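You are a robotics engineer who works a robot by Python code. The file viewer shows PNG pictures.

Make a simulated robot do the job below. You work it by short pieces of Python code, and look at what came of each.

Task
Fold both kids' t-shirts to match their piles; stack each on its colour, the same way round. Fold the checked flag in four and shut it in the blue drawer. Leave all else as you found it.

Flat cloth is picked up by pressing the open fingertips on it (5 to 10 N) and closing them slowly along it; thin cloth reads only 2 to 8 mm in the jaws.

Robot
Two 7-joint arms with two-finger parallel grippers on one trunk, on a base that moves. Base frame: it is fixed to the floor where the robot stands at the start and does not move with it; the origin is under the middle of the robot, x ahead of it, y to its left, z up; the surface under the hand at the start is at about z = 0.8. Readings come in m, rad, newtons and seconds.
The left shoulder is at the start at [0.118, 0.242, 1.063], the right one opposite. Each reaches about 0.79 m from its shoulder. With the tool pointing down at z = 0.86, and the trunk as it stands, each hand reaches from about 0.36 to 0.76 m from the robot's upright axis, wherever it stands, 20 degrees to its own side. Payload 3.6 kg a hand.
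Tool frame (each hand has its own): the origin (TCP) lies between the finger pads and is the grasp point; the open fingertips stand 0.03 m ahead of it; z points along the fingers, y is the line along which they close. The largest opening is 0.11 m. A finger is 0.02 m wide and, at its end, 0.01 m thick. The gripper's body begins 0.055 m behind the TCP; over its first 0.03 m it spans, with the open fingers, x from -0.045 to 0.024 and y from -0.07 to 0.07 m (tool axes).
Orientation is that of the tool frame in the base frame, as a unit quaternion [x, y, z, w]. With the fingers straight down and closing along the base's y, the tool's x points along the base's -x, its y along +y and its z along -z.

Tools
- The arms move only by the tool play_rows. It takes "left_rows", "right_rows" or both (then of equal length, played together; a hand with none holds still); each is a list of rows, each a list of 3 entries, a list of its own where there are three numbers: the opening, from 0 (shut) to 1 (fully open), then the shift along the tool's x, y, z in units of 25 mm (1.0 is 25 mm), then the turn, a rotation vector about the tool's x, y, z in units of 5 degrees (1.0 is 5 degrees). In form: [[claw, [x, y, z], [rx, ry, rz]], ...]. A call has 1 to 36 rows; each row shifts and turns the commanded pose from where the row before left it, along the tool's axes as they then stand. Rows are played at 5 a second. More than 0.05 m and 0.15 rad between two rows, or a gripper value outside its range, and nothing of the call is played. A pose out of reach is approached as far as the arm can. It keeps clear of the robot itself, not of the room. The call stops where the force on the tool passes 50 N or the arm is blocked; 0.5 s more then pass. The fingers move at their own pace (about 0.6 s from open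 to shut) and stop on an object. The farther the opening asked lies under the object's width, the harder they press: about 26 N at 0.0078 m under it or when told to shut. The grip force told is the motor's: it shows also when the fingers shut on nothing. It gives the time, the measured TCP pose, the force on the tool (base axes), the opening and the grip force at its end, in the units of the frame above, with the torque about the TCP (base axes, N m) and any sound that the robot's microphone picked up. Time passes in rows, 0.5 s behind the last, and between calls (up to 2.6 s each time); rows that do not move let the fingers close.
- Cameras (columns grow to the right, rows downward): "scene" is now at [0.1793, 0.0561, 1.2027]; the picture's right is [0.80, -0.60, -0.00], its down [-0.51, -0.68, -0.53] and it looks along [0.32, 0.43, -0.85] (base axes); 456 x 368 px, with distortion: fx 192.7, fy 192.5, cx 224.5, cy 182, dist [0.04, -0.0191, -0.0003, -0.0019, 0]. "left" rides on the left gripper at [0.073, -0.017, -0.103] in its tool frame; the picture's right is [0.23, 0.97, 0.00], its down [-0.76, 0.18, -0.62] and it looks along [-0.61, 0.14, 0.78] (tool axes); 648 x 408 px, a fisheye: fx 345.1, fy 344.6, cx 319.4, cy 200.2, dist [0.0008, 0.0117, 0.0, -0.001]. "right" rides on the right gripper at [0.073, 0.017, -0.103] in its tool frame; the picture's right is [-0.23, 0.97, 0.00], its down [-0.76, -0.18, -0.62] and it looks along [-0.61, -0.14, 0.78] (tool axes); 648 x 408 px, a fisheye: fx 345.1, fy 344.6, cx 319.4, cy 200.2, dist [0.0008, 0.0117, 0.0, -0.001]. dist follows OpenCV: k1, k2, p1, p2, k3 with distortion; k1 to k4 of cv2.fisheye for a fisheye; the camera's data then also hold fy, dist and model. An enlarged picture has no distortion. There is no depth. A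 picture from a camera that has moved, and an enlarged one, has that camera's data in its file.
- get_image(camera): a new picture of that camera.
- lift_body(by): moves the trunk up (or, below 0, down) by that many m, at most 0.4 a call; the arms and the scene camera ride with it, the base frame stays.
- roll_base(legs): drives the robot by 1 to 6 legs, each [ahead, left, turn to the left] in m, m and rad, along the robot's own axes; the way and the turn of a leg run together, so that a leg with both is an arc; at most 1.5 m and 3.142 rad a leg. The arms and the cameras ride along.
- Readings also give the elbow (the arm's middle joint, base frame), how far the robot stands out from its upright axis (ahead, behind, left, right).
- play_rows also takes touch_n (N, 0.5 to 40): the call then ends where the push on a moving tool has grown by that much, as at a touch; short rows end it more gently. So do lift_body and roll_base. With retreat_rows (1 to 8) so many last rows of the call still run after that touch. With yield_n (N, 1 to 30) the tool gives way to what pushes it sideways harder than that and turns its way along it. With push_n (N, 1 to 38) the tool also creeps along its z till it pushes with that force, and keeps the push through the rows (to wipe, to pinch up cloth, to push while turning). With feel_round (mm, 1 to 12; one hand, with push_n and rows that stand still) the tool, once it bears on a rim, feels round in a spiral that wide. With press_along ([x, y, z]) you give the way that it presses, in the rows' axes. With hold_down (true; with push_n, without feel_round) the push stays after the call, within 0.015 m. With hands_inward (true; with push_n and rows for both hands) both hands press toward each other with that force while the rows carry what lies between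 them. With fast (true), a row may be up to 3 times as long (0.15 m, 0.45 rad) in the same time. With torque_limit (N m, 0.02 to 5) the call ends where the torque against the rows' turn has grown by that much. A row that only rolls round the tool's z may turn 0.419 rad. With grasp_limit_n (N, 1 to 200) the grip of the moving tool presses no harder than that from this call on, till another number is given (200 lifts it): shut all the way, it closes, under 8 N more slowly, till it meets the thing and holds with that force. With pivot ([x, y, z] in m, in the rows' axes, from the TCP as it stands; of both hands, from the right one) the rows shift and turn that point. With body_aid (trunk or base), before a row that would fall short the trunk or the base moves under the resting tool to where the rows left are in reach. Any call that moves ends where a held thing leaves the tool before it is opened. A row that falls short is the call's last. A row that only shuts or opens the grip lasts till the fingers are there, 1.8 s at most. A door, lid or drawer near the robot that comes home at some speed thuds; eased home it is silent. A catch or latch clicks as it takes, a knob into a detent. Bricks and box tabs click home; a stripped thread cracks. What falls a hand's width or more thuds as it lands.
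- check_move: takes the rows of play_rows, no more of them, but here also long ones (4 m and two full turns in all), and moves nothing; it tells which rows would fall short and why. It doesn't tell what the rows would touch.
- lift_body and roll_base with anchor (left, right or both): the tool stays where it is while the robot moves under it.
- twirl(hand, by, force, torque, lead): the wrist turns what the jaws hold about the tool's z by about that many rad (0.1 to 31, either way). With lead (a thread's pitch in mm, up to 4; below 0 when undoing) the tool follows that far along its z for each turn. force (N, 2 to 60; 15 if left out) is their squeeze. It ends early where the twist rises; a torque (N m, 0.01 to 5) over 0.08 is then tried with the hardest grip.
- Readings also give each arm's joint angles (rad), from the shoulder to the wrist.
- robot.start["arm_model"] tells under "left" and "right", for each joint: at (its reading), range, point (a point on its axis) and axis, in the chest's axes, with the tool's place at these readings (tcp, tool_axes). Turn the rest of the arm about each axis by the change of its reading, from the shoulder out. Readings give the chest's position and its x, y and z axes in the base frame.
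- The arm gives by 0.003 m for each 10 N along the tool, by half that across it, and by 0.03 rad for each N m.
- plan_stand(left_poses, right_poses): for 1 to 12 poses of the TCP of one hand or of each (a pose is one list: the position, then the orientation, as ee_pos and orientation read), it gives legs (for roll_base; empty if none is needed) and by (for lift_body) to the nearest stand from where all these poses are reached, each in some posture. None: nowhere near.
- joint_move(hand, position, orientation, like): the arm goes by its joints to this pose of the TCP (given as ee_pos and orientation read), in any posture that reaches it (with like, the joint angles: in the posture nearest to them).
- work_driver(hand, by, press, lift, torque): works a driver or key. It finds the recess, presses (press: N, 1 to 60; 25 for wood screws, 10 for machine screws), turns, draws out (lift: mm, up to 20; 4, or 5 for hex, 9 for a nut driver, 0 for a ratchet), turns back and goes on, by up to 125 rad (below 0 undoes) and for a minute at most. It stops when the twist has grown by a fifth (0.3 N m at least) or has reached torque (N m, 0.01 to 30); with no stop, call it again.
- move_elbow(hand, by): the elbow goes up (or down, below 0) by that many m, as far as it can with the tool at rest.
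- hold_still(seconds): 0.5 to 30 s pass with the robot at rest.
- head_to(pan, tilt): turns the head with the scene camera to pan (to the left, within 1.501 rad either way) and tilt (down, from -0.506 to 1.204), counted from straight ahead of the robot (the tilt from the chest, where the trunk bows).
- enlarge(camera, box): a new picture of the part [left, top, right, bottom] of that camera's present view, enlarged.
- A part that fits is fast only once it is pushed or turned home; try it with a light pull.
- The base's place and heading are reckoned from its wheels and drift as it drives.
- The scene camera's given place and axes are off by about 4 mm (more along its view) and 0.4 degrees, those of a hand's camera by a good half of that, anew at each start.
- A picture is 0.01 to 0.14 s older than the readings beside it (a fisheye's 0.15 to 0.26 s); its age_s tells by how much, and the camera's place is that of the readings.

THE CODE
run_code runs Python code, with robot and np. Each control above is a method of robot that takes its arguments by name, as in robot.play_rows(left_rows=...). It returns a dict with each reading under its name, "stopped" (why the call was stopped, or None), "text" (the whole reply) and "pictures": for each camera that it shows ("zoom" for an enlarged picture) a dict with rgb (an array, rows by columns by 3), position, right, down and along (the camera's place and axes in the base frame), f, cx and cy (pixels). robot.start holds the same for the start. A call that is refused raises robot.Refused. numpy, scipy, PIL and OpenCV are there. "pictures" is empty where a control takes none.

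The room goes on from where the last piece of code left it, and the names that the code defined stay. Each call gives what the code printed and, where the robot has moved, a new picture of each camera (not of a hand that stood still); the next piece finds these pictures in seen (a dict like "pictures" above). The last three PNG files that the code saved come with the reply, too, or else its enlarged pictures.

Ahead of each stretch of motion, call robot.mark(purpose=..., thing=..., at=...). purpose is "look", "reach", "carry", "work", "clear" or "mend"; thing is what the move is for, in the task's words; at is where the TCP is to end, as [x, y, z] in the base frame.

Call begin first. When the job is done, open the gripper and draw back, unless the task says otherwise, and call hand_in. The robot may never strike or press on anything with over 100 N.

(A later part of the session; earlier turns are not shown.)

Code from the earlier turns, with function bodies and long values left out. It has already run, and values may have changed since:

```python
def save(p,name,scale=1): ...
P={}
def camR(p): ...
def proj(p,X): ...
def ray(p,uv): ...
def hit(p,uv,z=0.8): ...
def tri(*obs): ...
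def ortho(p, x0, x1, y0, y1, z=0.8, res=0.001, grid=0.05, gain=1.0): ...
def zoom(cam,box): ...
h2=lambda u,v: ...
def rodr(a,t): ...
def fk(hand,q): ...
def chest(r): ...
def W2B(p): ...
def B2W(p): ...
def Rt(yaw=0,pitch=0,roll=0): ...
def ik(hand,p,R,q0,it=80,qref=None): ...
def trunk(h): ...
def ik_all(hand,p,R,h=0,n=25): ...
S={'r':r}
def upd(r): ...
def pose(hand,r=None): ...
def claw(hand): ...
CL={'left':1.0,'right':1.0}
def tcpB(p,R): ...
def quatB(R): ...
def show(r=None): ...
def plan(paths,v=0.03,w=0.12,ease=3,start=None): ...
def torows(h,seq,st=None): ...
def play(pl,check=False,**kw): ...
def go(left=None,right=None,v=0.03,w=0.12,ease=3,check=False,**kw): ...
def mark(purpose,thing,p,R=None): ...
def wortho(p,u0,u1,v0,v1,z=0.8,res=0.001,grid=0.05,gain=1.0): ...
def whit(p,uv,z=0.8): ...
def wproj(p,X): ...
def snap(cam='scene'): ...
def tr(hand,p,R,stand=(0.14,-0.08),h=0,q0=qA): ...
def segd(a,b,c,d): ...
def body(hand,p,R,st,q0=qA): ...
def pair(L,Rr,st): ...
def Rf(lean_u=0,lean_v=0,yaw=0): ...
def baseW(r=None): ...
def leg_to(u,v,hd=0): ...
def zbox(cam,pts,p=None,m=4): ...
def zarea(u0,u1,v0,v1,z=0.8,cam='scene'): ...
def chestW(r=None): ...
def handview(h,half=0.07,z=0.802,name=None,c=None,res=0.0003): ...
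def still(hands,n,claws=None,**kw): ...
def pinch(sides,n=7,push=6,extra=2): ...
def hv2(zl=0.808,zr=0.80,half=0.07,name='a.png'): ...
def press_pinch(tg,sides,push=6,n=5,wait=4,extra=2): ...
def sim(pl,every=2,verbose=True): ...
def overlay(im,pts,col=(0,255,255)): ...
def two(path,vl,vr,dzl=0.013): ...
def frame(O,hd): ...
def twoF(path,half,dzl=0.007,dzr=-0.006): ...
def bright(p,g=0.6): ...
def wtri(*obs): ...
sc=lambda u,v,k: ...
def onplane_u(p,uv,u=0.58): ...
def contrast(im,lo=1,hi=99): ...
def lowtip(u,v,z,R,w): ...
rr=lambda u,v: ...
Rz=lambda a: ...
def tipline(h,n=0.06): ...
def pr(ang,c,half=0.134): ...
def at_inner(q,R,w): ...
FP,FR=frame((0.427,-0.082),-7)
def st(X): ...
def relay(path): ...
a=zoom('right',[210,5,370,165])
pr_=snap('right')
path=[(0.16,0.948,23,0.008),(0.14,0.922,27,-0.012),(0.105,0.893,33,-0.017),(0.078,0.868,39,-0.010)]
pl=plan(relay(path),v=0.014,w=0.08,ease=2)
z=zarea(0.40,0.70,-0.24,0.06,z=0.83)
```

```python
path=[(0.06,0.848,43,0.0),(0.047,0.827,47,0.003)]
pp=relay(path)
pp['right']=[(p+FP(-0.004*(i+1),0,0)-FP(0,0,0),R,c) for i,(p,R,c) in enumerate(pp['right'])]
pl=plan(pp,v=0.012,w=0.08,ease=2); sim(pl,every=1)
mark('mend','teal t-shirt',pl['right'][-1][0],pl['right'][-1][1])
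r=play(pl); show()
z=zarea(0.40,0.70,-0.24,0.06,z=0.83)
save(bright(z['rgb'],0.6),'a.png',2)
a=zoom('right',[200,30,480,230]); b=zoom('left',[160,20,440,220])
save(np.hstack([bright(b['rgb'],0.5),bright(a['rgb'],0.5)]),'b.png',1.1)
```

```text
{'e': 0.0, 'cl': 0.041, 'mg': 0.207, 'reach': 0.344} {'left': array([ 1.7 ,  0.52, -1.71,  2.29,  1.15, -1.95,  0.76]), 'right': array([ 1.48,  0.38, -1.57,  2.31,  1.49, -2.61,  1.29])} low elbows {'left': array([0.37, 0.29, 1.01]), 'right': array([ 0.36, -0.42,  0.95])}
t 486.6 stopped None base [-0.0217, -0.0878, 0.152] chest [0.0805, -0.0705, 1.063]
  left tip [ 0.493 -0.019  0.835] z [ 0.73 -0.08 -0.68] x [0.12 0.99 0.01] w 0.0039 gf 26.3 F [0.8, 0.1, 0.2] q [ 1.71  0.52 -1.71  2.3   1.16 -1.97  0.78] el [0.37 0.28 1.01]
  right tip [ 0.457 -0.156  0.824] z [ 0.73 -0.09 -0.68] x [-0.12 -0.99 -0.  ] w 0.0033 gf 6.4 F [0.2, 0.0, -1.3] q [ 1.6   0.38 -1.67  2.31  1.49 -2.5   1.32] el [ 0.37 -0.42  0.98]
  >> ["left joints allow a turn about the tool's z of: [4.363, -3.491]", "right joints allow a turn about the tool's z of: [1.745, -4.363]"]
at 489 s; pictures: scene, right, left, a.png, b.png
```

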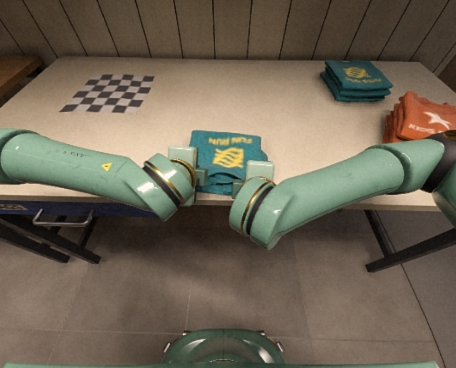

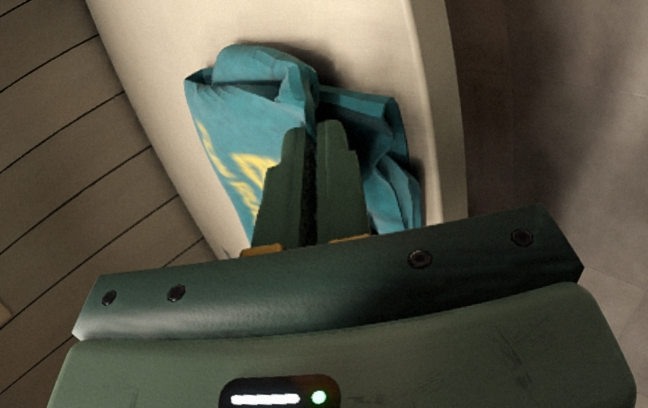

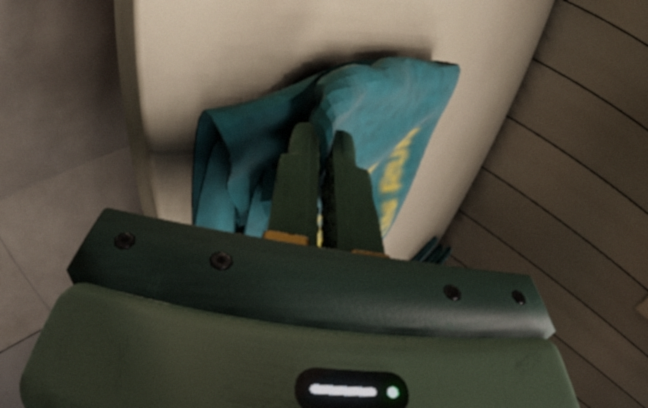

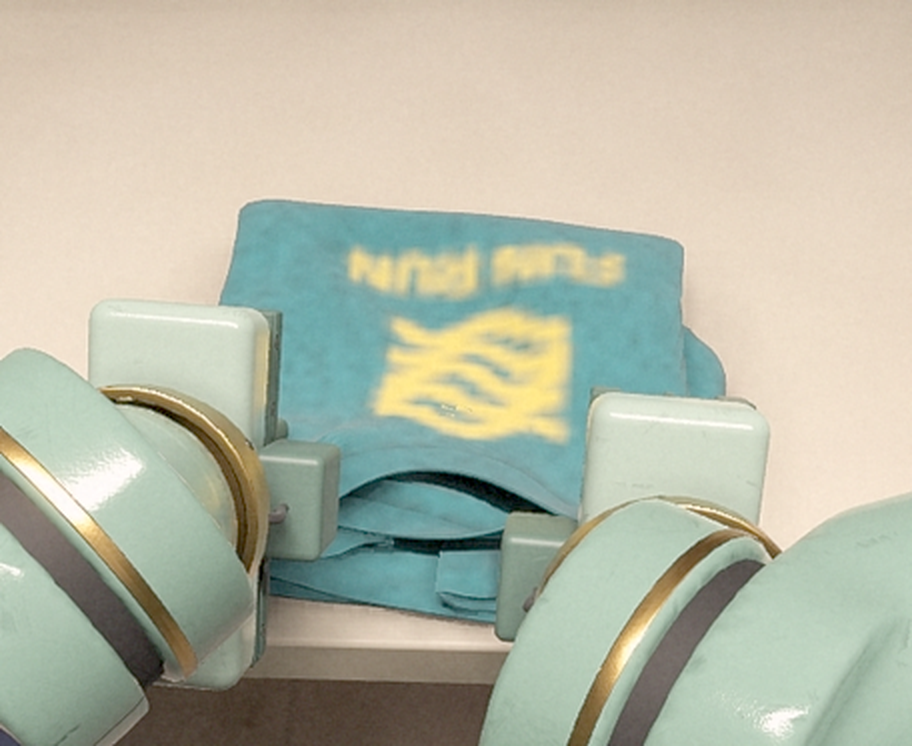

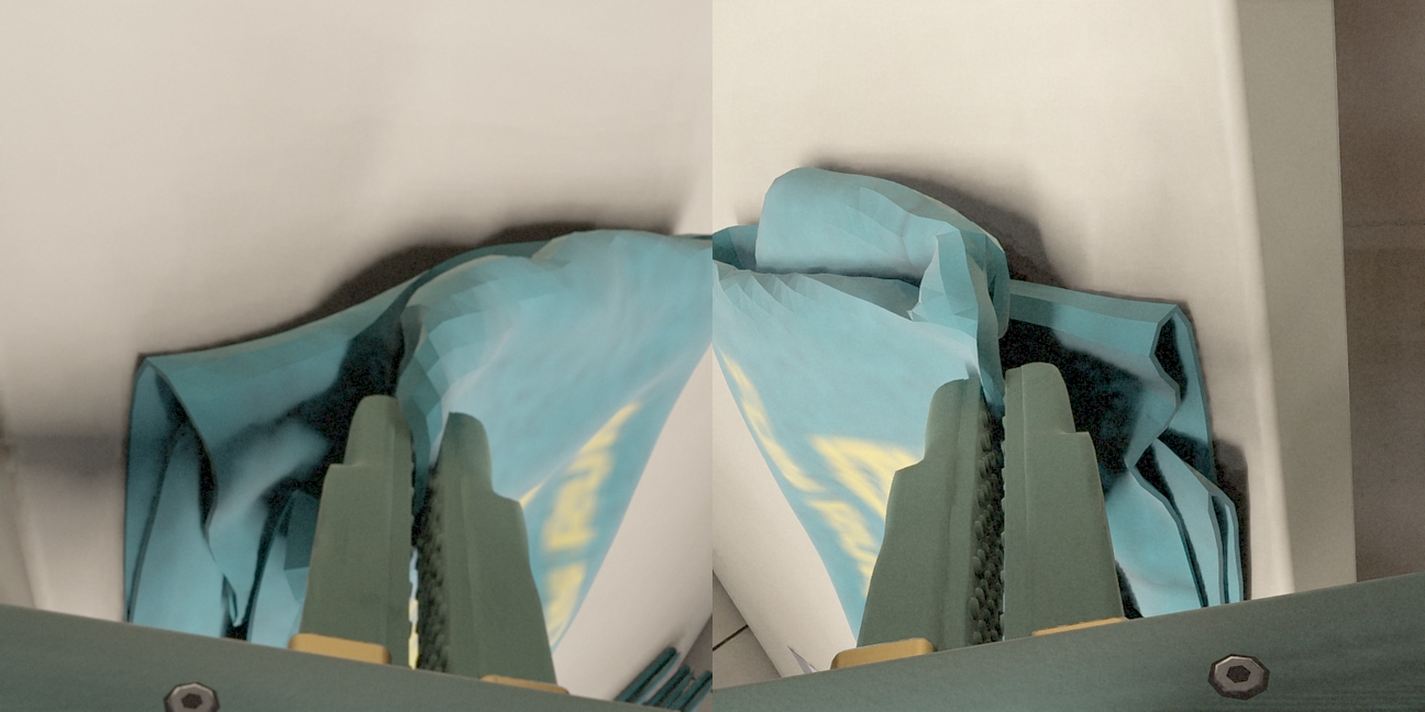

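```python
c1=0.018/0.11
pL,RL=pose('left'); pR,RR=pose('right')
op={'left':[(pL+[0,0,0.002],RL,c1*0.6),(pL+[0,0,0.004],RL,c1),(pL+[0,0,0.005],RL,c1)],'right':[(pR+[0,0,0.002],RR,c1*0.6),(pR+[0,0,0.004],RR,c1),(pR+[0,0,0.005],RR,c1)]}
L=[(pL+[-0.022,0.003,0.028],RL,c1),(pL+[0.0,0.012,0.065],Rf(30,0,-75),0.3),((0.525,-0.03,0.905),Rf(10,0,-35),0.5),((0.54,-0.058,0.875),Rt(-6),0.55)]
R_=[(pR+[-0.016,0.002,0.028],RR,c1),(pR+[0.01,-0.04,0.06],Rf(34,4,83),0.25),((0.51,-0.245,0.88),Rf(14,10,83),0.3),((0.52,-0.245,0.845),Rf(0,12,83),0.3)]
pb=plan({'left':L,'right':R_},v=0.022,w=0.13,ease=2,start={h:op[h][-1] for h in op})
pl={h:op[h]+pb[h] for h in op}
sim(pl,every=1); c_=play(pl,check=True)
if 'every row' in c_['text']:
    mark('clear','teal t-shirt',R_[-1][0],R_[-1][1])
    r=play(pl); show()
    z=zarea(0.40,0.68,-0.26,0.04,z=0.82); P['z49']=z
    save(bright(z['rgb'],0.6),'a.png',2)
    save(wortho(z,0.39,0.70,-0.26,0.05,z=0.815,res=0.0004,gain=1.5),'b.png')
    save(handview('right',0.09,z=0.812,c=(0.52,-0.2)),'c.png')
```

```text
{'e': 0.0, 'cl': 0.04, 'mg': 0.122, 'reach': 0.502} {'left': array([ 1.99,  0.22, -1.65,  1.37,  2.31, -1.88,  1.65]), 'right': array([ 1.49,  0.65, -1.05,  1.71,  2.17, -2.13,  0.25])} low elbows {'left': array([0.37, 0.29, 1.01]), 'right': array([ 0.33, -0.5 ,  0.98])}
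check 21 rows: every row is in reach
t 496.9 stopped None base [-0.0217, -0.0878, 0.152] chest [0.0805, -0.0706, 1.0637]
  left tip [ 0.54  -0.059  0.875] z [ 0. -0. -1.] x [-1.   0.1 -0. ] w 0.0588 gf 0.0 F [0.6, 0.3, 0.3] q [ 1.99  0.21 -1.65  1.37  2.31 -1.87  1.66] el [0.4  0.19 1.1 ]
  right tip [ 0.52  -0.245  0.846] z [ 0.    0.21 -0.98] x [-0.12 -0.97 -0.2 ] w 0.033 gf 0.1 F [0.9, -0.1, 0.4] q [ 1.59  0.69 -1.2   1.72  2.17 -1.99  0.18] el [ 0.33 -0.5   1.  ]
  >> ["left joints allow a turn about the tool's z of: [5.236, -1.92]", "right joints allow a turn about the tool's z of: [3.491, -3.665]"]
at 497 s; pictures: scene, right, left, a.png, b.png, c.png
```

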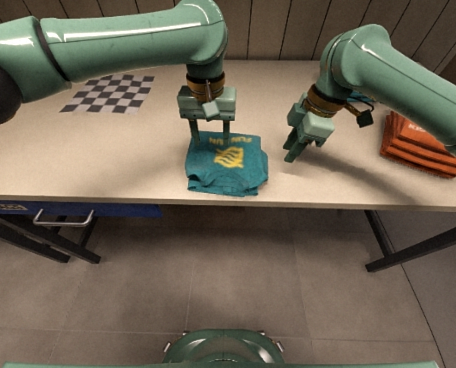

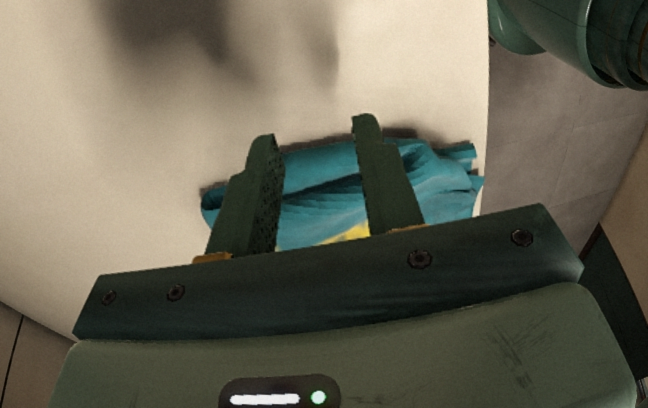

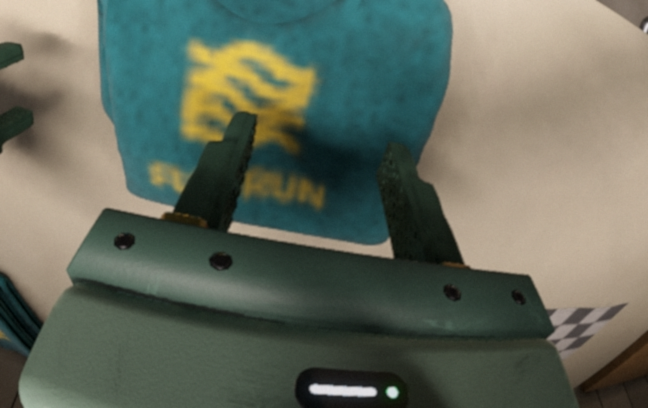

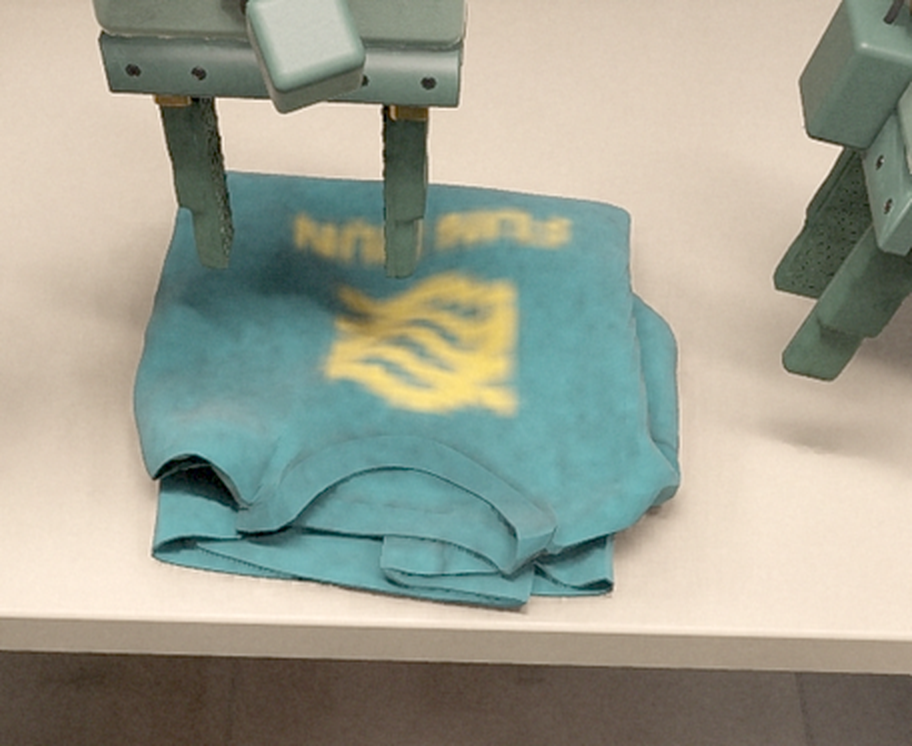

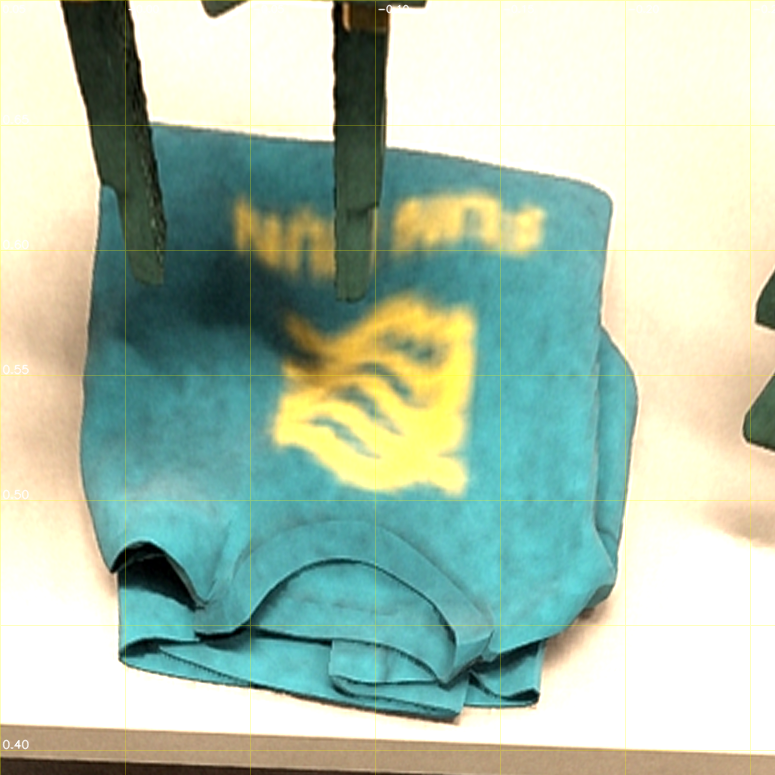

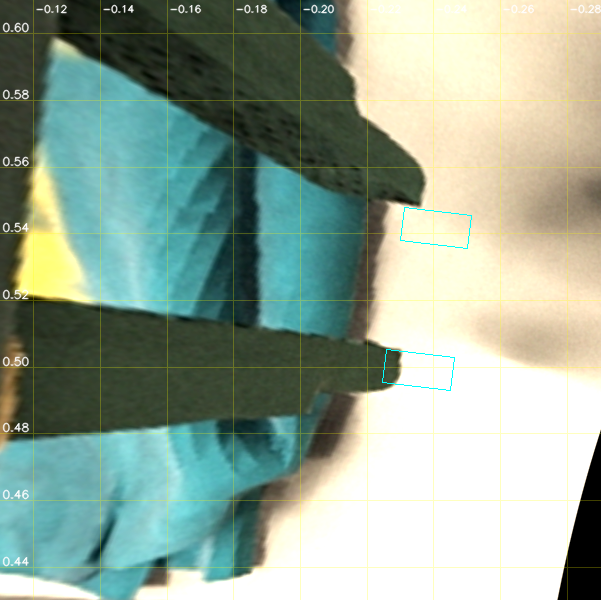

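```python
mark('mend','teal t-shirt',(0.538,-0.059,0.815),Rt(-6))
RR=FR(0,8,90)
r=go(left=[((0.538,-0.059,0.822),Rt(-6),0.55)],right=[((0.50,-0.236,0.805),RR,0.05/0.11)],v=0.016,ease=2)
r=still(['left'],6,push_n=5,hold_down=True); show()
mark('mend','teal t-shirt',(0.506,-0.186,0.805),RR)
r=go(right=[((0.506,-0.186,0.805),RR,0.05/0.11)],v=0.007,ease=2); show()
z=zarea(0.40,0.68,-0.26,0.04,z=0.82); P['z50']=z
save(bright(z['rgb'],0.6),'a.png',2)
```

```text
t 500.1 stopped None base [-0.0217, -0.0878, 0.152] chest [0.0804, -0.0704, 1.0637]
  left tip [ 0.537 -0.059  0.815] z [ 0. -0. -1.] x [-0.99  0.11 -0.  ] w 0.0588 gf 0.1 F [0.4, 0.1, 1.5] q [ 1.87  0.22 -1.68  1.39  2.16 -1.78  1.61] el [0.4  0.2  1.06]
  right tip [ 0.5   -0.236  0.805] z [ 0.01  0.14 -0.99] x [-0.12 -0.98 -0.14] w 0.0489 gf 0.1 F [1.1, -0.3, -0.1] q [ 1.53  0.68 -1.26  1.8   2.05 -1.96  0.26] el [ 0.33 -0.5   0.98]
  >> ["left joints allow a turn about the tool's z of: [5.061, -1.92]"]
t 502.6 stopped None base [-0.0217, -0.0878, 0.152] chest [0.0802, -0.0704, 1.0636]
  left tip [ 0.538 -0.059  0.812] z [ 0.  0. -1.] x [-0.99  0.11 -0.  ] w 0.0588 gf 0.0 F [0.8, 0.2, 4.3] q [ 1.87  0.22 -1.68  1.39  2.15 -1.77  1.61] el [0.4  0.19 1.06]
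  right tip [ 0.506 -0.186  0.804] z [ 0.02  0.14 -0.99] x [-0.12 -0.98 -0.14] w 0.0489 gf 0.0 F [0.6, -0.4, 0.2] q [ 1.54  0.53 -1.27  1.74  2.01 -1.97  0.34] el [ 0.35 -0.46  0.98]
  >> ["right joints allow a turn about the tool's z of: [3.316, -3.665]"]
at 503 s; pictures: scene, right, left, a.png
```

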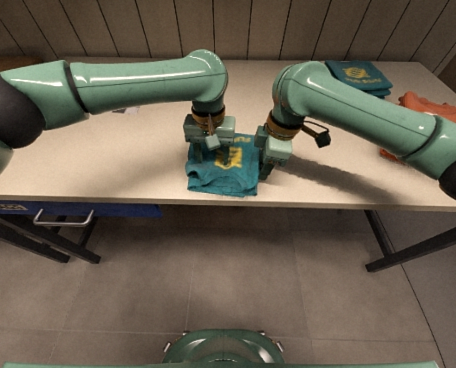

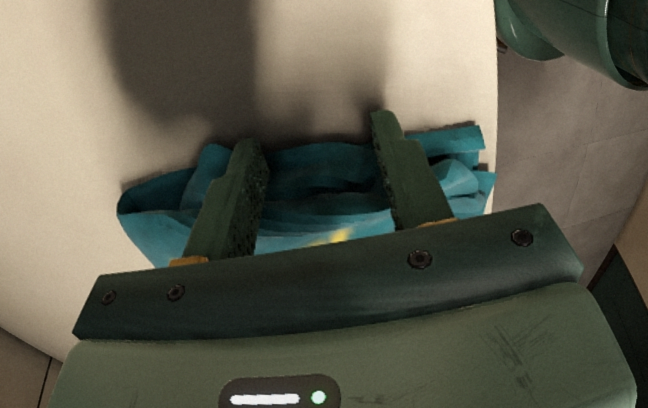

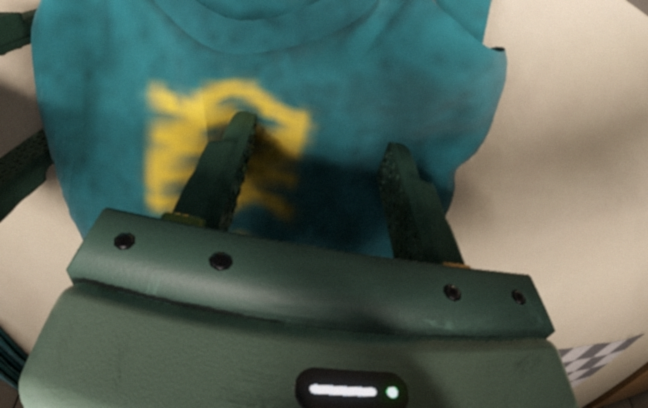

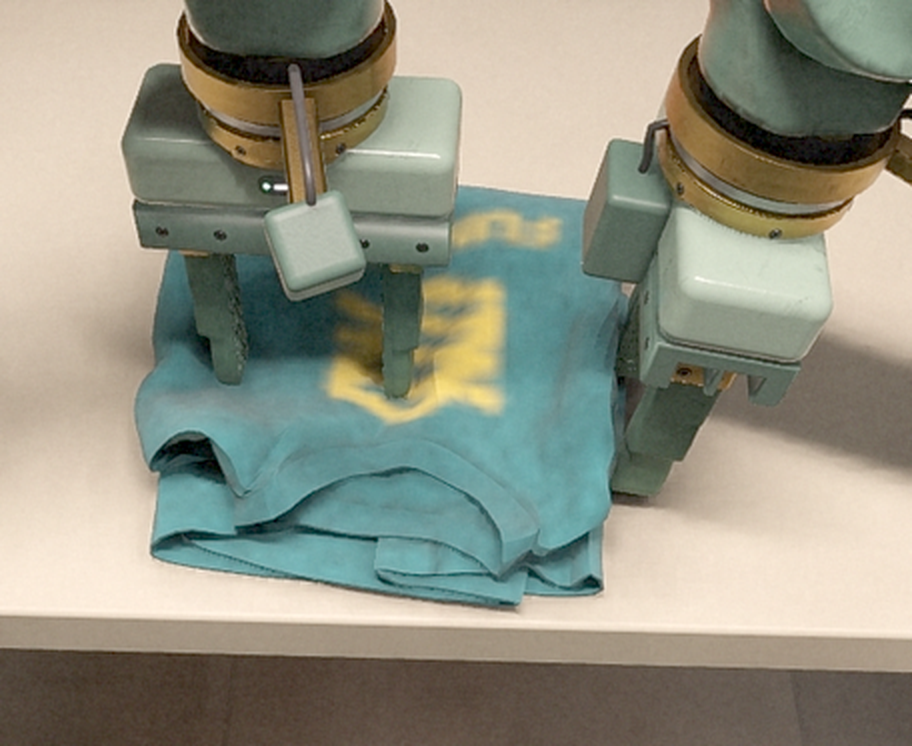

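```python
c=0.05/0.11
R_=[((0.507,-0.182,0.805),RR,c),((0.535,-0.184,0.805),RR,c),((0.535,-0.215,0.812),RR,c),((0.52,-0.27,0.87),Rf(8,8,85),c),((0.49,-0.30,0.93),Rf(22,4,88),c)]
pl=plan({'right':R_},v=0.014,ease=2); sim(pl)
mark('clear','teal t-shirt',R_[-1][0],R_[-1][1])
r=play(pl); show()
z=zarea(0.40,0.68,-0.26,0.04,z=0.82); P['z51']=z
save(bright(z['rgb'],0.6),'a.png',2)
save(wortho(z,0.39,0.70,-0.26,0.05,z=0.825,res=0.0004,gain=1.5),'b.png')
```

```text
{'e': 0.0, 'cl': 0.006, 'mg': 0.344, 'reach': 0.5} {'left': array([ 1.87,  0.21, -1.68,  1.38,  2.15, -1.77,  1.61]), 'right': array([ 1.71,  0.93, -1.13,  2.17,  2.05, -2.07,  0.33])} low elbows {'left': array([0.4 , 0.19, 1.06]), 'right': array([ 0.36, -0.46,  0.98])}
t 507.0 stopped None base [-0.0217, -0.0878, 0.152] chest [0.0802, -0.0704, 1.0636]
  left tip [ 0.538 -0.059  0.812] z [ 0.  0. -1.] x [-0.99  0.11 -0.  ] w 0.0588 gf 0.0 F [0.9, 0.2, 4.3] q [ 1.87  0.22 -1.68  1.39  2.15 -1.77  1.61] el [0.4  0.19 1.06]
  right tip [ 0.489 -0.3    0.931] z [ 0.38  0.07 -0.92] x [-0.03 -1.   -0.09] w 0.0489 gf 0.1 F [0.6, -0.3, -0.5] q [ 1.73  0.94 -1.15  2.17  2.04 -2.05  0.32] el [ 0.29 -0.56  1.04]
  >> ["right joints allow a turn about the tool's z of: [2.793, -3.665]"]
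at 508 s; pictures: scene, right, a.png, b.png
```

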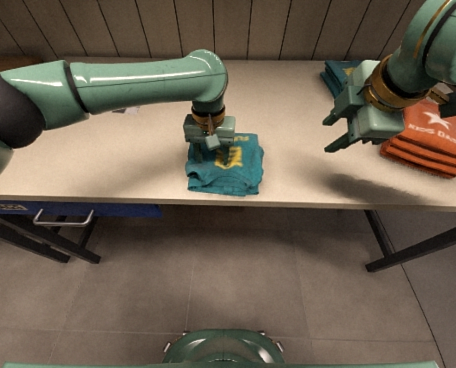

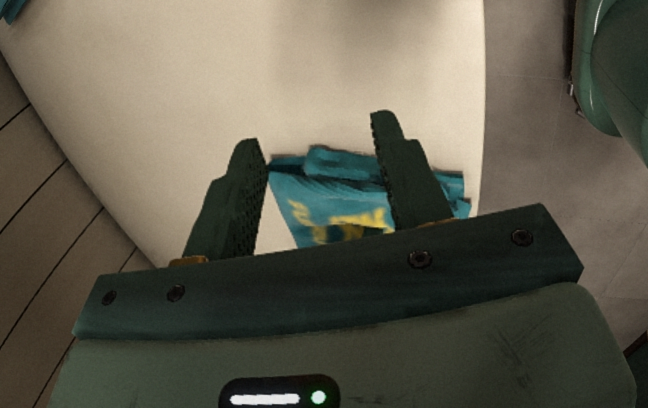

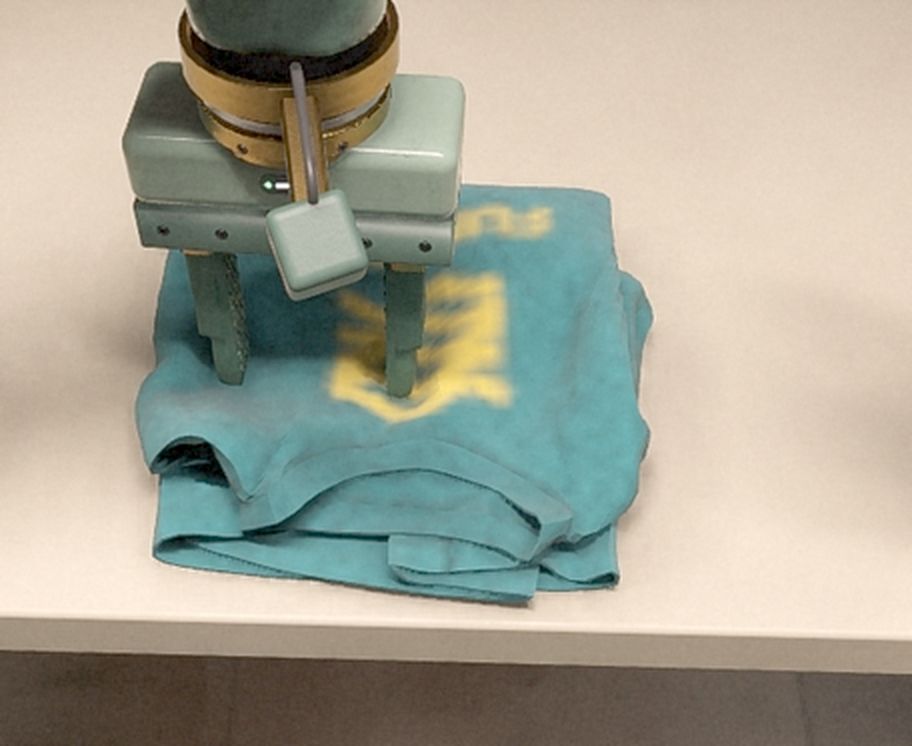

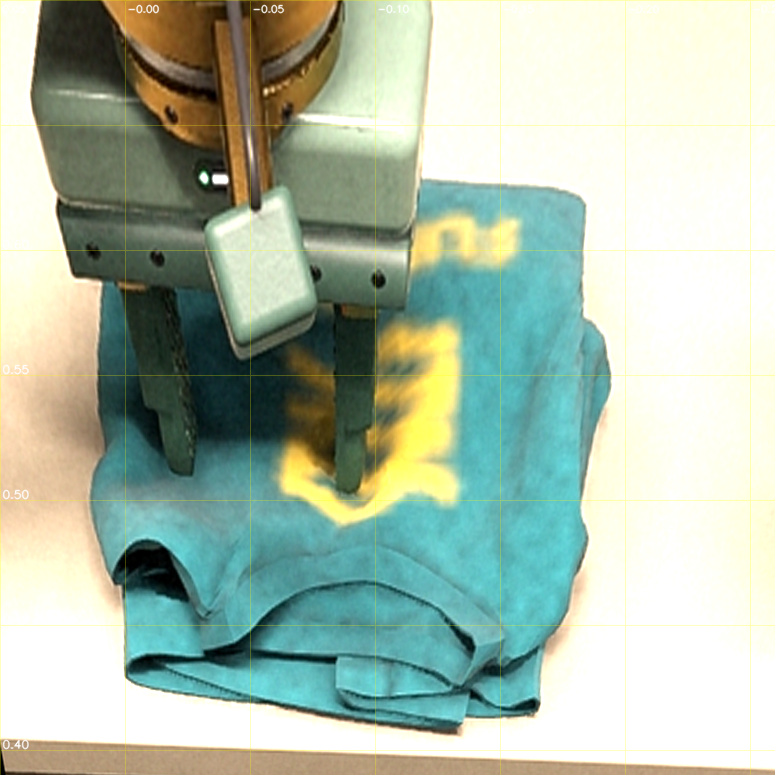

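```python
print([ (k,S['r'][k]) for k in S['r'] if 'torque' in k])
p,R=pose('left'); cl=CL['left']
Rs=lambda yaw: Rt(yaw,0,-2.0)
pa=[(p,Rs(-6),cl)]*4
pb=plan({'left':[((0.562,-0.07,p[2]),Rs(-40),cl),((0.572,-0.085,p[2]),Rs(-95),cl)]},v=0.012,w=0.11,ease=2,start={'left':pa[-1]})['left']
seq={'left':pa+pb}; sim(seq); print(len(pa+pb))
mark('work','teal t-shirt',pb[-1][0],pb[-1][1])
r=play(seq,push_n=6,hold_down=True); show()
print([ (k,S['r'][k]) for k in S['r'] if 'torque' in k])
z=zarea(0.40,0.70,-0.26,0.06,z=0.82)
save(bright(z['rgb'],0.6),'a.png',2)
```

```text
[('left_torque', [0.1, 0.02, 0.0]), ('right_torque', [0.06, 0.05, 0.0])]
{'e': 0.0, 'cl': 0.156, 'mg': 0.339, 'reach': 0.549} {'left': array([ 1.71,  0.04, -1.4 ,  1.04,  2.07, -2.04,  0.02]), 'right': array([ 1.73,  0.94, -1.15,  2.17,  2.04, -2.05,  0.32])} low elbows {'left': array([0.4 , 0.14, 1.02]), 'right': array([ 0.29, -0.56,  1.04])}
21
t 512.3 stopped None base [-0.0217, -0.0878, 0.152] chest [0.08, -0.0704, 1.0636]
  left tip [ 0.573 -0.085  0.814] z [-0.03  0.   -1.  ] x [0.08 1.   0.  ] w 0.0588 gf 0.1 F [0.1, 1.7, 6.0] q [ 1.71  0.04 -1.4   1.04  2.08 -2.05  0.03] el [0.4  0.14 1.02]
  right tip [ 0.49 -0.3   0.93] z [ 0.38  0.07 -0.92] x [-0.03 -1.   -0.08] w 0.0489 gf 0.0 F [0.8, -0.3, -0.4] q [ 1.73  0.94 -1.15  2.17  2.04 -2.05  0.32] el [ 0.29 -0.56  1.04]
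  >> ["left joints allow a turn about the tool's z of: [3.316, -3.491]"]
[('left_torque', [0.04, -0.18, 0.08]), ('right_torque', [0.07, 0.09, 0.01])]
at 512 s; pictures: scene, left, a.png
```

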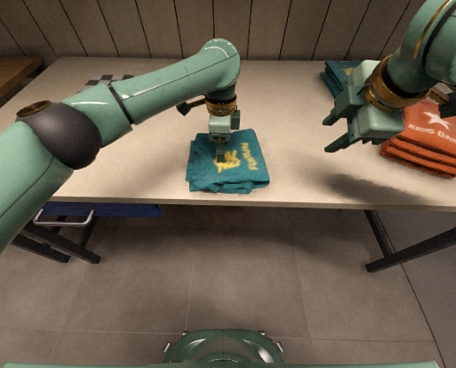

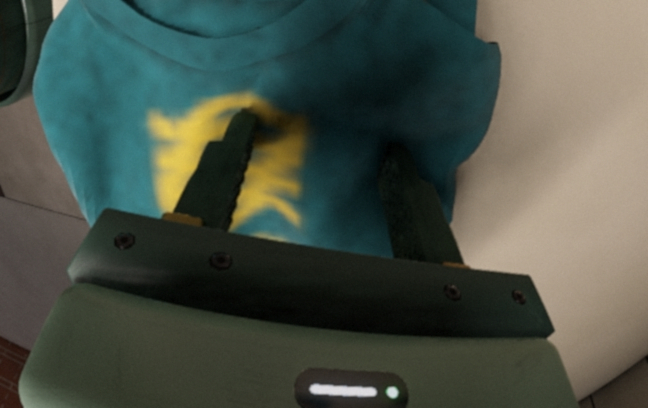

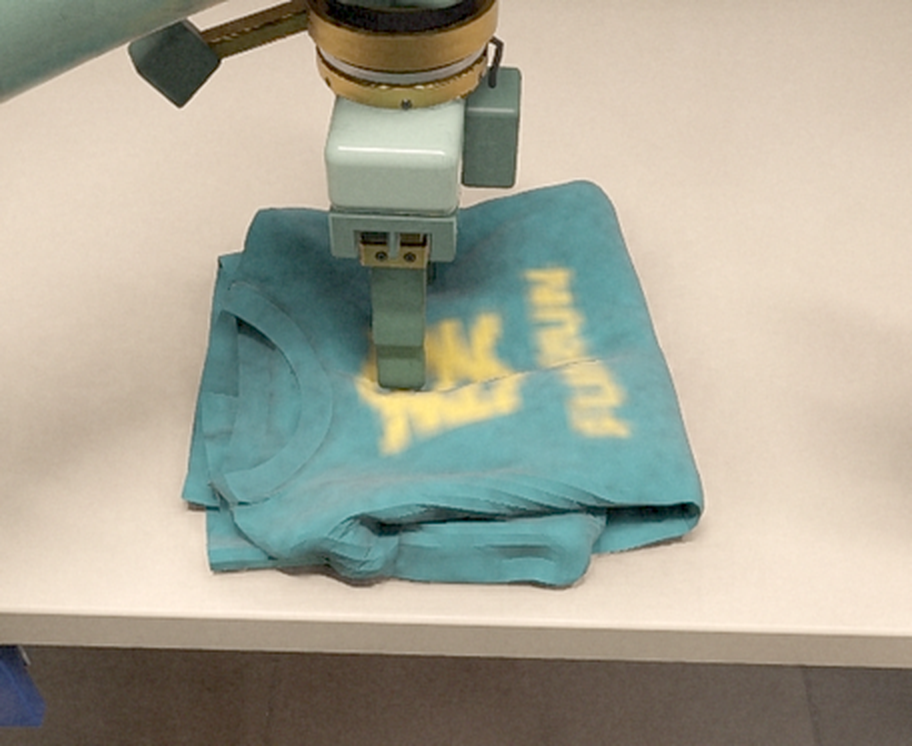

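```python
h1=whit(z,(110,128),0.805); h2=whit(z,(105,285),0.803); c1_=whit(z,(298,92),0.832); c2_=whit(z,(351,256),0.818)
ang=lambda a,b: np.degrees(np.arctan2((b-a)[1],(b-a)[0]))
print(h1,h2,c1_,c2_,ang(h2,h1),ang(c2_,c1_),ang((h1+h2)/2,(c1_+c2_)/2))
axis=ang((h1+h2)/2,(c1_+c2_)/2); edge=(ang(h2,h1)+ang(c2_,c1_))/2-90
print(axis,edge,'centre',(h1+h2+c1_+c2_)/4)
```

```text
[0.618 0.011 0.805] [ 0.437 -0.001  0.803] [ 0.636 -0.17   0.832] [ 0.453 -0.197  0.818] 3.834473774406087 8.276959062928329 -84.7911354098112
-84.7911354098112 -83.9442835813328 centre [ 0.536 -0.089  0.815]
at 512 s; pictures: none, as the robot has not moved
```

```python
p,R=pose('left')
pa=[(p,Rs(-95),cl)]*2
pb=plan({'left':[((0.565,-0.105,p[2]),Rs(-150),cl),((0.535,-0.122,p[2]),Rs(-194),cl),((0.482,-0.125,p[2]),Rs(-194),cl)]},v=0.011,w=0.11,ease=2,start={'left':pa[-1]})['left']
seq={'left':pa+pb}; sim(seq); print(len(pa+pb)); c_=play(seq,check=True)
if 'every row' in c_['text']:
    mark('work','teal t-shirt',pb[-1][0],pb[-1][1])
    r=play(seq,push_n=6); show()
    z=zarea(0.34,0.64,-0.24,0.06,z=0.82); P['z52']=z
    save(bright(z['rgb'],0.6),'a.png',2)
    save(wortho(z,0.33,0.64,-0.24,0.07,z=0.815,res=0.0004,gain=1.5),'b.png')
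```

```text
{'e': 0.0, 'cl': 0.08, 'mg': 0.342, 'reach': 0.553} {'left': array([ 1.58,  0.03, -1.3 ,  1.44,  2.08, -2.29, -1.2 ]), 'right': array([ 1.73,  0.94, -1.15,  2.17,  2.04, -2.05,  0.32])} low elbows {'left': array([0.39, 0.13, 0.98]), 'right': array([ 0.29, -0.56,  1.04])}
25
check 25 rows: every row is in reach
t 517.8 stopped None base [-0.0217, -0.0878, 0.152] chest [0.0802, -0.0704, 1.0636]
  left tip [ 0.482 -0.126  0.812] z [ 0.01  0.02 -1.  ] x [ 0.97 -0.24  0.  ] w 0.0588 gf 0.1 F [1.8, 0.6, 6.2] q [ 1.57  0.04 -1.29  1.45  2.06 -2.28 -1.22] el [0.39 0.14 0.98]
  right tip [ 0.49 -0.3   0.93] z [ 0.38  0.07 -0.92] x [-0.03 -1.   -0.09] w 0.0489 gf 0.0 F [0.8, -0.2, -0.4] q [ 1.73  0.94 -1.15  2.17  2.04 -2.05  0.32] el [ 0.29 -0.56  1.04]
  >> ["left joints allow a turn about the tool's z of: [2.094, -5.061]"]
at 518 s; pictures: scene, left, a.png, b.png
```

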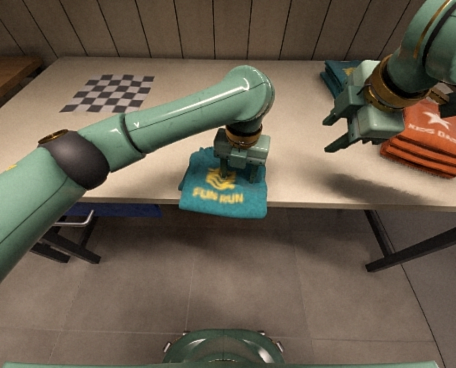

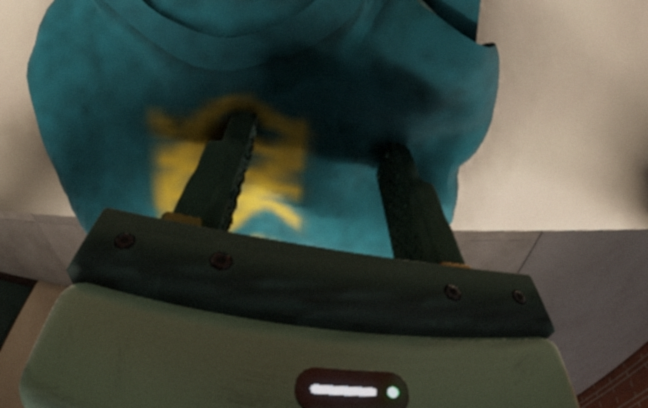

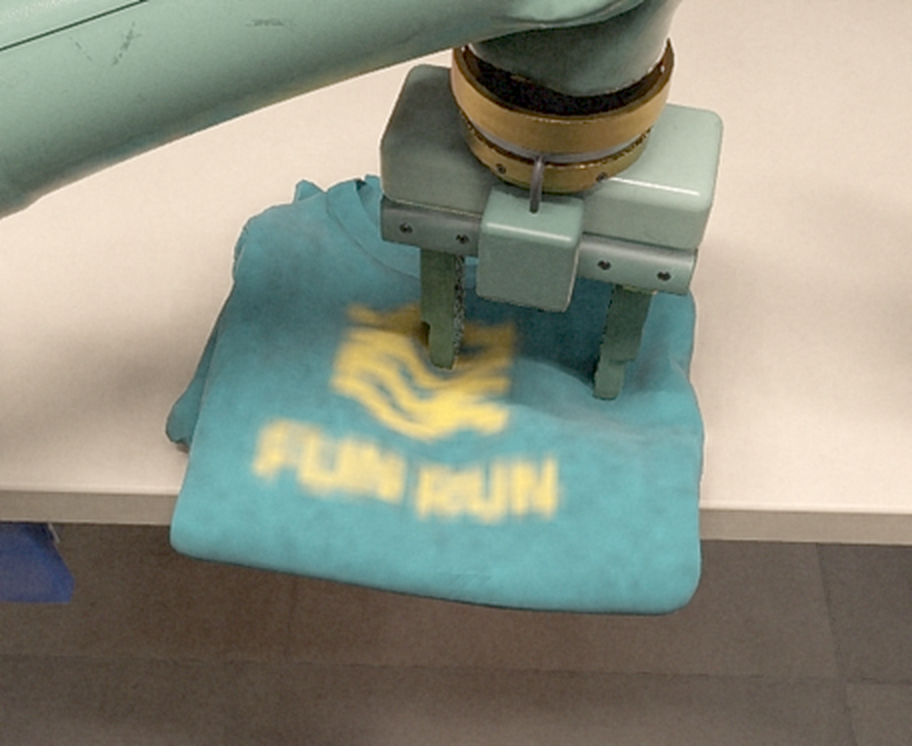

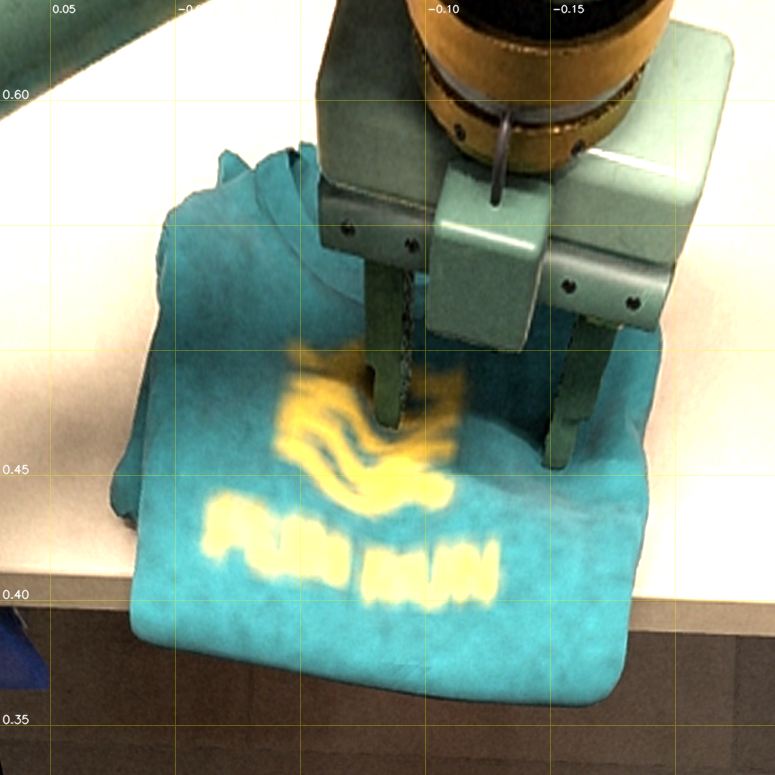

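```python
p,R=pose('left')
pa=[(p,Rs(-194),cl)]*2
pb=plan({'left':[((p[0]+0.002,p[1]+0.004,p[2]),Rs(-188.5),cl)]},v=0.008,w=0.04,ease=1,start={'left':pa[-1]})['left']
mark('work','teal t-shirt',pb[-1][0],pb[-1][1])
r=play({'left':pa+pb},push_n=6)
c=0.06/0.11
L=[((0.485,-0.12,0.86),Rs(-186),c),((0.50,-0.05,0.915),Rf(18,0,-135),c),((0.52,-0.016,0.925),Rf(45,0,-92),c)]
R_=[((0.495,-0.295,0.93),Rf(25,4,88),c),((0.51,-0.245,0.925),Rf(35,2,88),c),((0.515,-0.165,0.917),Rf(45,0,88),c)]
pl=plan({'left':L,'right':R_},v=0.026,w=0.14,ease=2); sim(pl,every=1); c_=play(pl,check=True)
if 'every row' in c_['text']:
    mark('reach','teal t-shirt',(0.37,-0.165,0.917),R_[-1][1])
    r=play(pl)
    z=zarea(0.34,0.64,-0.24,0.06,z=0.82); P['z53']=z
    r=upd(robot.roll_base(legs=[leg_to(-0.18,-0.08,-1.5)])); show(); print(baseW())
    save(wortho(z,0.33,0.64,-0.24,0.07,z=0.815,res=0.0004,gain=1.5),'b.png')
    z=zarea(0.34,0.64,-0.24,0.06,z=0.82); P['z54']=z
    save(bright(z['rgb'],0.6),'a.png',2)
```

```text
{'e': 0.0, 'cl': 0.049, 'mg': 0.258, 'reach': 0.489} {'left': array([ 1.92,  0.48, -1.56,  2.19,  1.56, -2.07,  0.77]), 'right': array([ 1.73,  0.5 , -1.39,  2.22,  1.55, -2.23,  0.81])} low elbows {'left': array([0.39, 0.14, 0.99]), 'right': array([ 0.37, -0.45,  1.03])}
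check 17 rows: every row is in reach
t 525.2 stopped None base [-0.1592, -0.1085, 0.144] chest [-0.0586, -0.0946, 1.0628]
  left tip [ 0.379 -0.023  0.923] z [ 0.71 -0.   -0.71] x [0.03 1.   0.03] w 0.0588 gf 0.0 F [0.9, 0.3, 0.3] q [ 1.93  0.47 -1.57  2.19  1.57 -2.08  0.79] el [0.24 0.27 1.08]
  right tip [ 0.373 -0.172  0.916] z [ 0.7  -0.01 -0.71] x [-0.04 -1.   -0.02] w 0.06 gf 0.0 F [0.2, -0.3, -0.9] q [ 1.73  0.49 -1.39  2.22  1.56 -2.24  0.82] el [ 0.22 -0.45  1.03]
[-0.175 -0.08  -1.349]
at 525 s; pictures: scene, right, left, b.png, a.png
```

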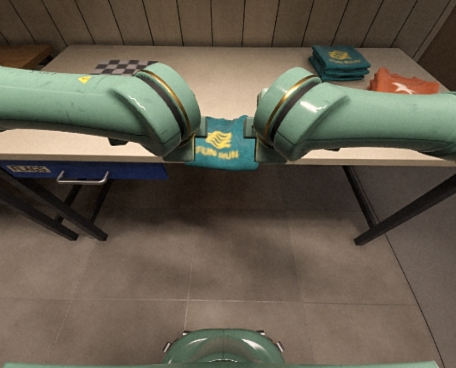

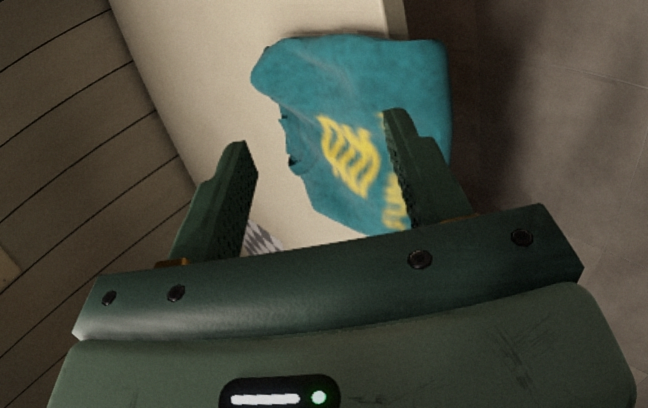

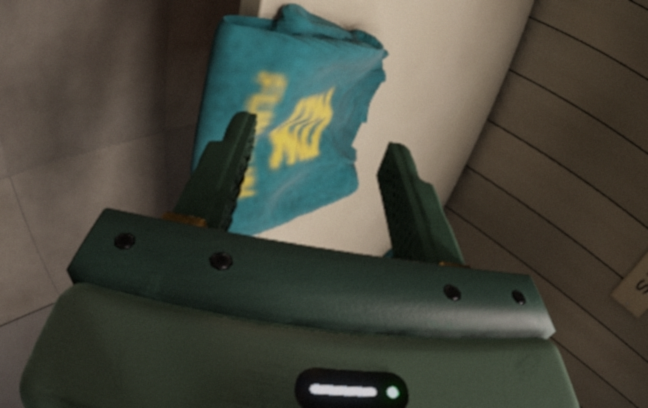

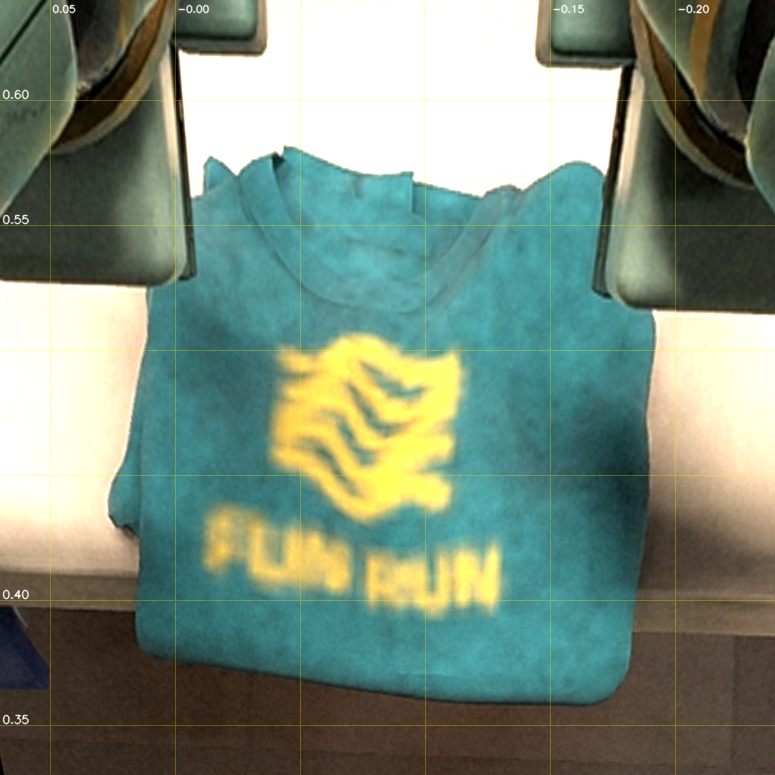

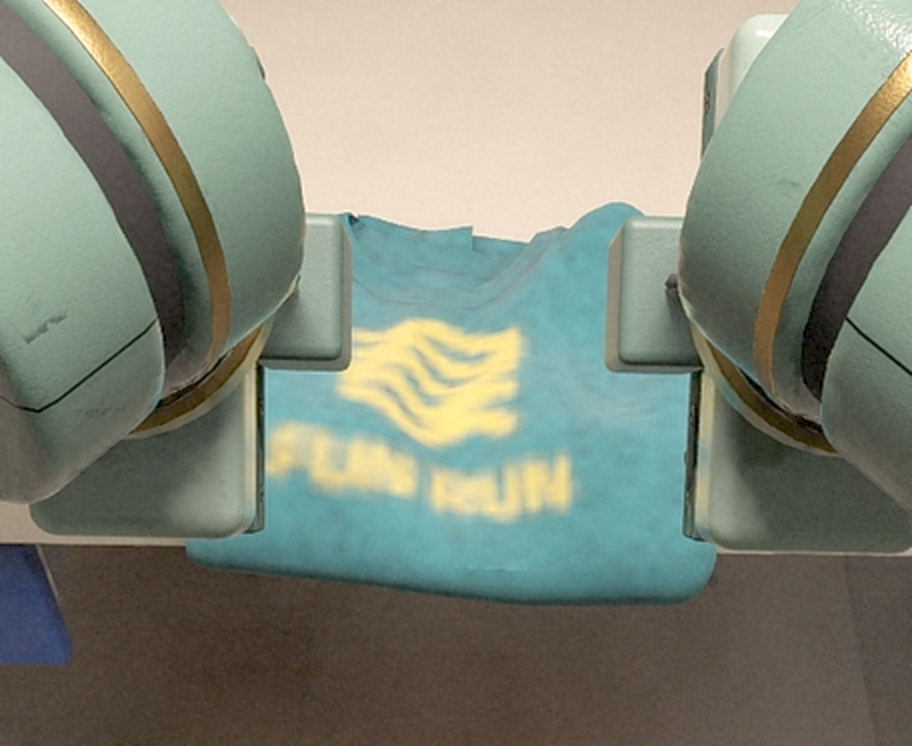

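```python
pl_=snap('left'); pr_=snap('right'); z=P['z54']
print('L',wtri((z,(94,277)),(pl_,(222,20))))
print('R',wtri((z,(356,288)),(pr_,(443,46))))
print('edge L',whit(pl_,(259,12),0.806),whit(pl_,(261,2),0.806),'edge R',whit(pr_,(388,33),0.798),whit(pr_,(385,3),0.798))
sc_=snap('scene'); print([whit(sc_,uv,0.8).round(3) for uv in [(100,155),(160,156),(300,158),(400,160)]])
a=zoom('left',[180,0,320,100]); b=zoom('right',[350,0,490,100])
save(np.hstack([bright(a['rgb'],0.6),bright(b['rgb'],0.6)]),'a.png',1)
zz=zarea(0.36,0.46,0.0,0.16,z=0.8); save(bright(zz['rgb'],0.6),'b.png',1.5)
```

```text
L (array([0.391, 0.011, 0.806]), [array([ 3.1, -7.1]), array([-7.8, -4.1])])
R (array([ 0.366, -0.183,  0.808]), [array([0.2, 0.5]), array([-0.6,  0.4])])
edge L [0.427 0.013 0.806] [0.427 0.02  0.806] edge R [ 0.413 -0.189  0.798] [ 0.41  -0.211  0.798]
[array([0.428, 0.252, 0.8  ]), array([0.421, 0.086, 0.8  ]), array([ 0.404, -0.306,  0.8  ]), array([ 0.389, -0.576,  0.8  ])]
at 525 s; pictures: a.png, b.png
```

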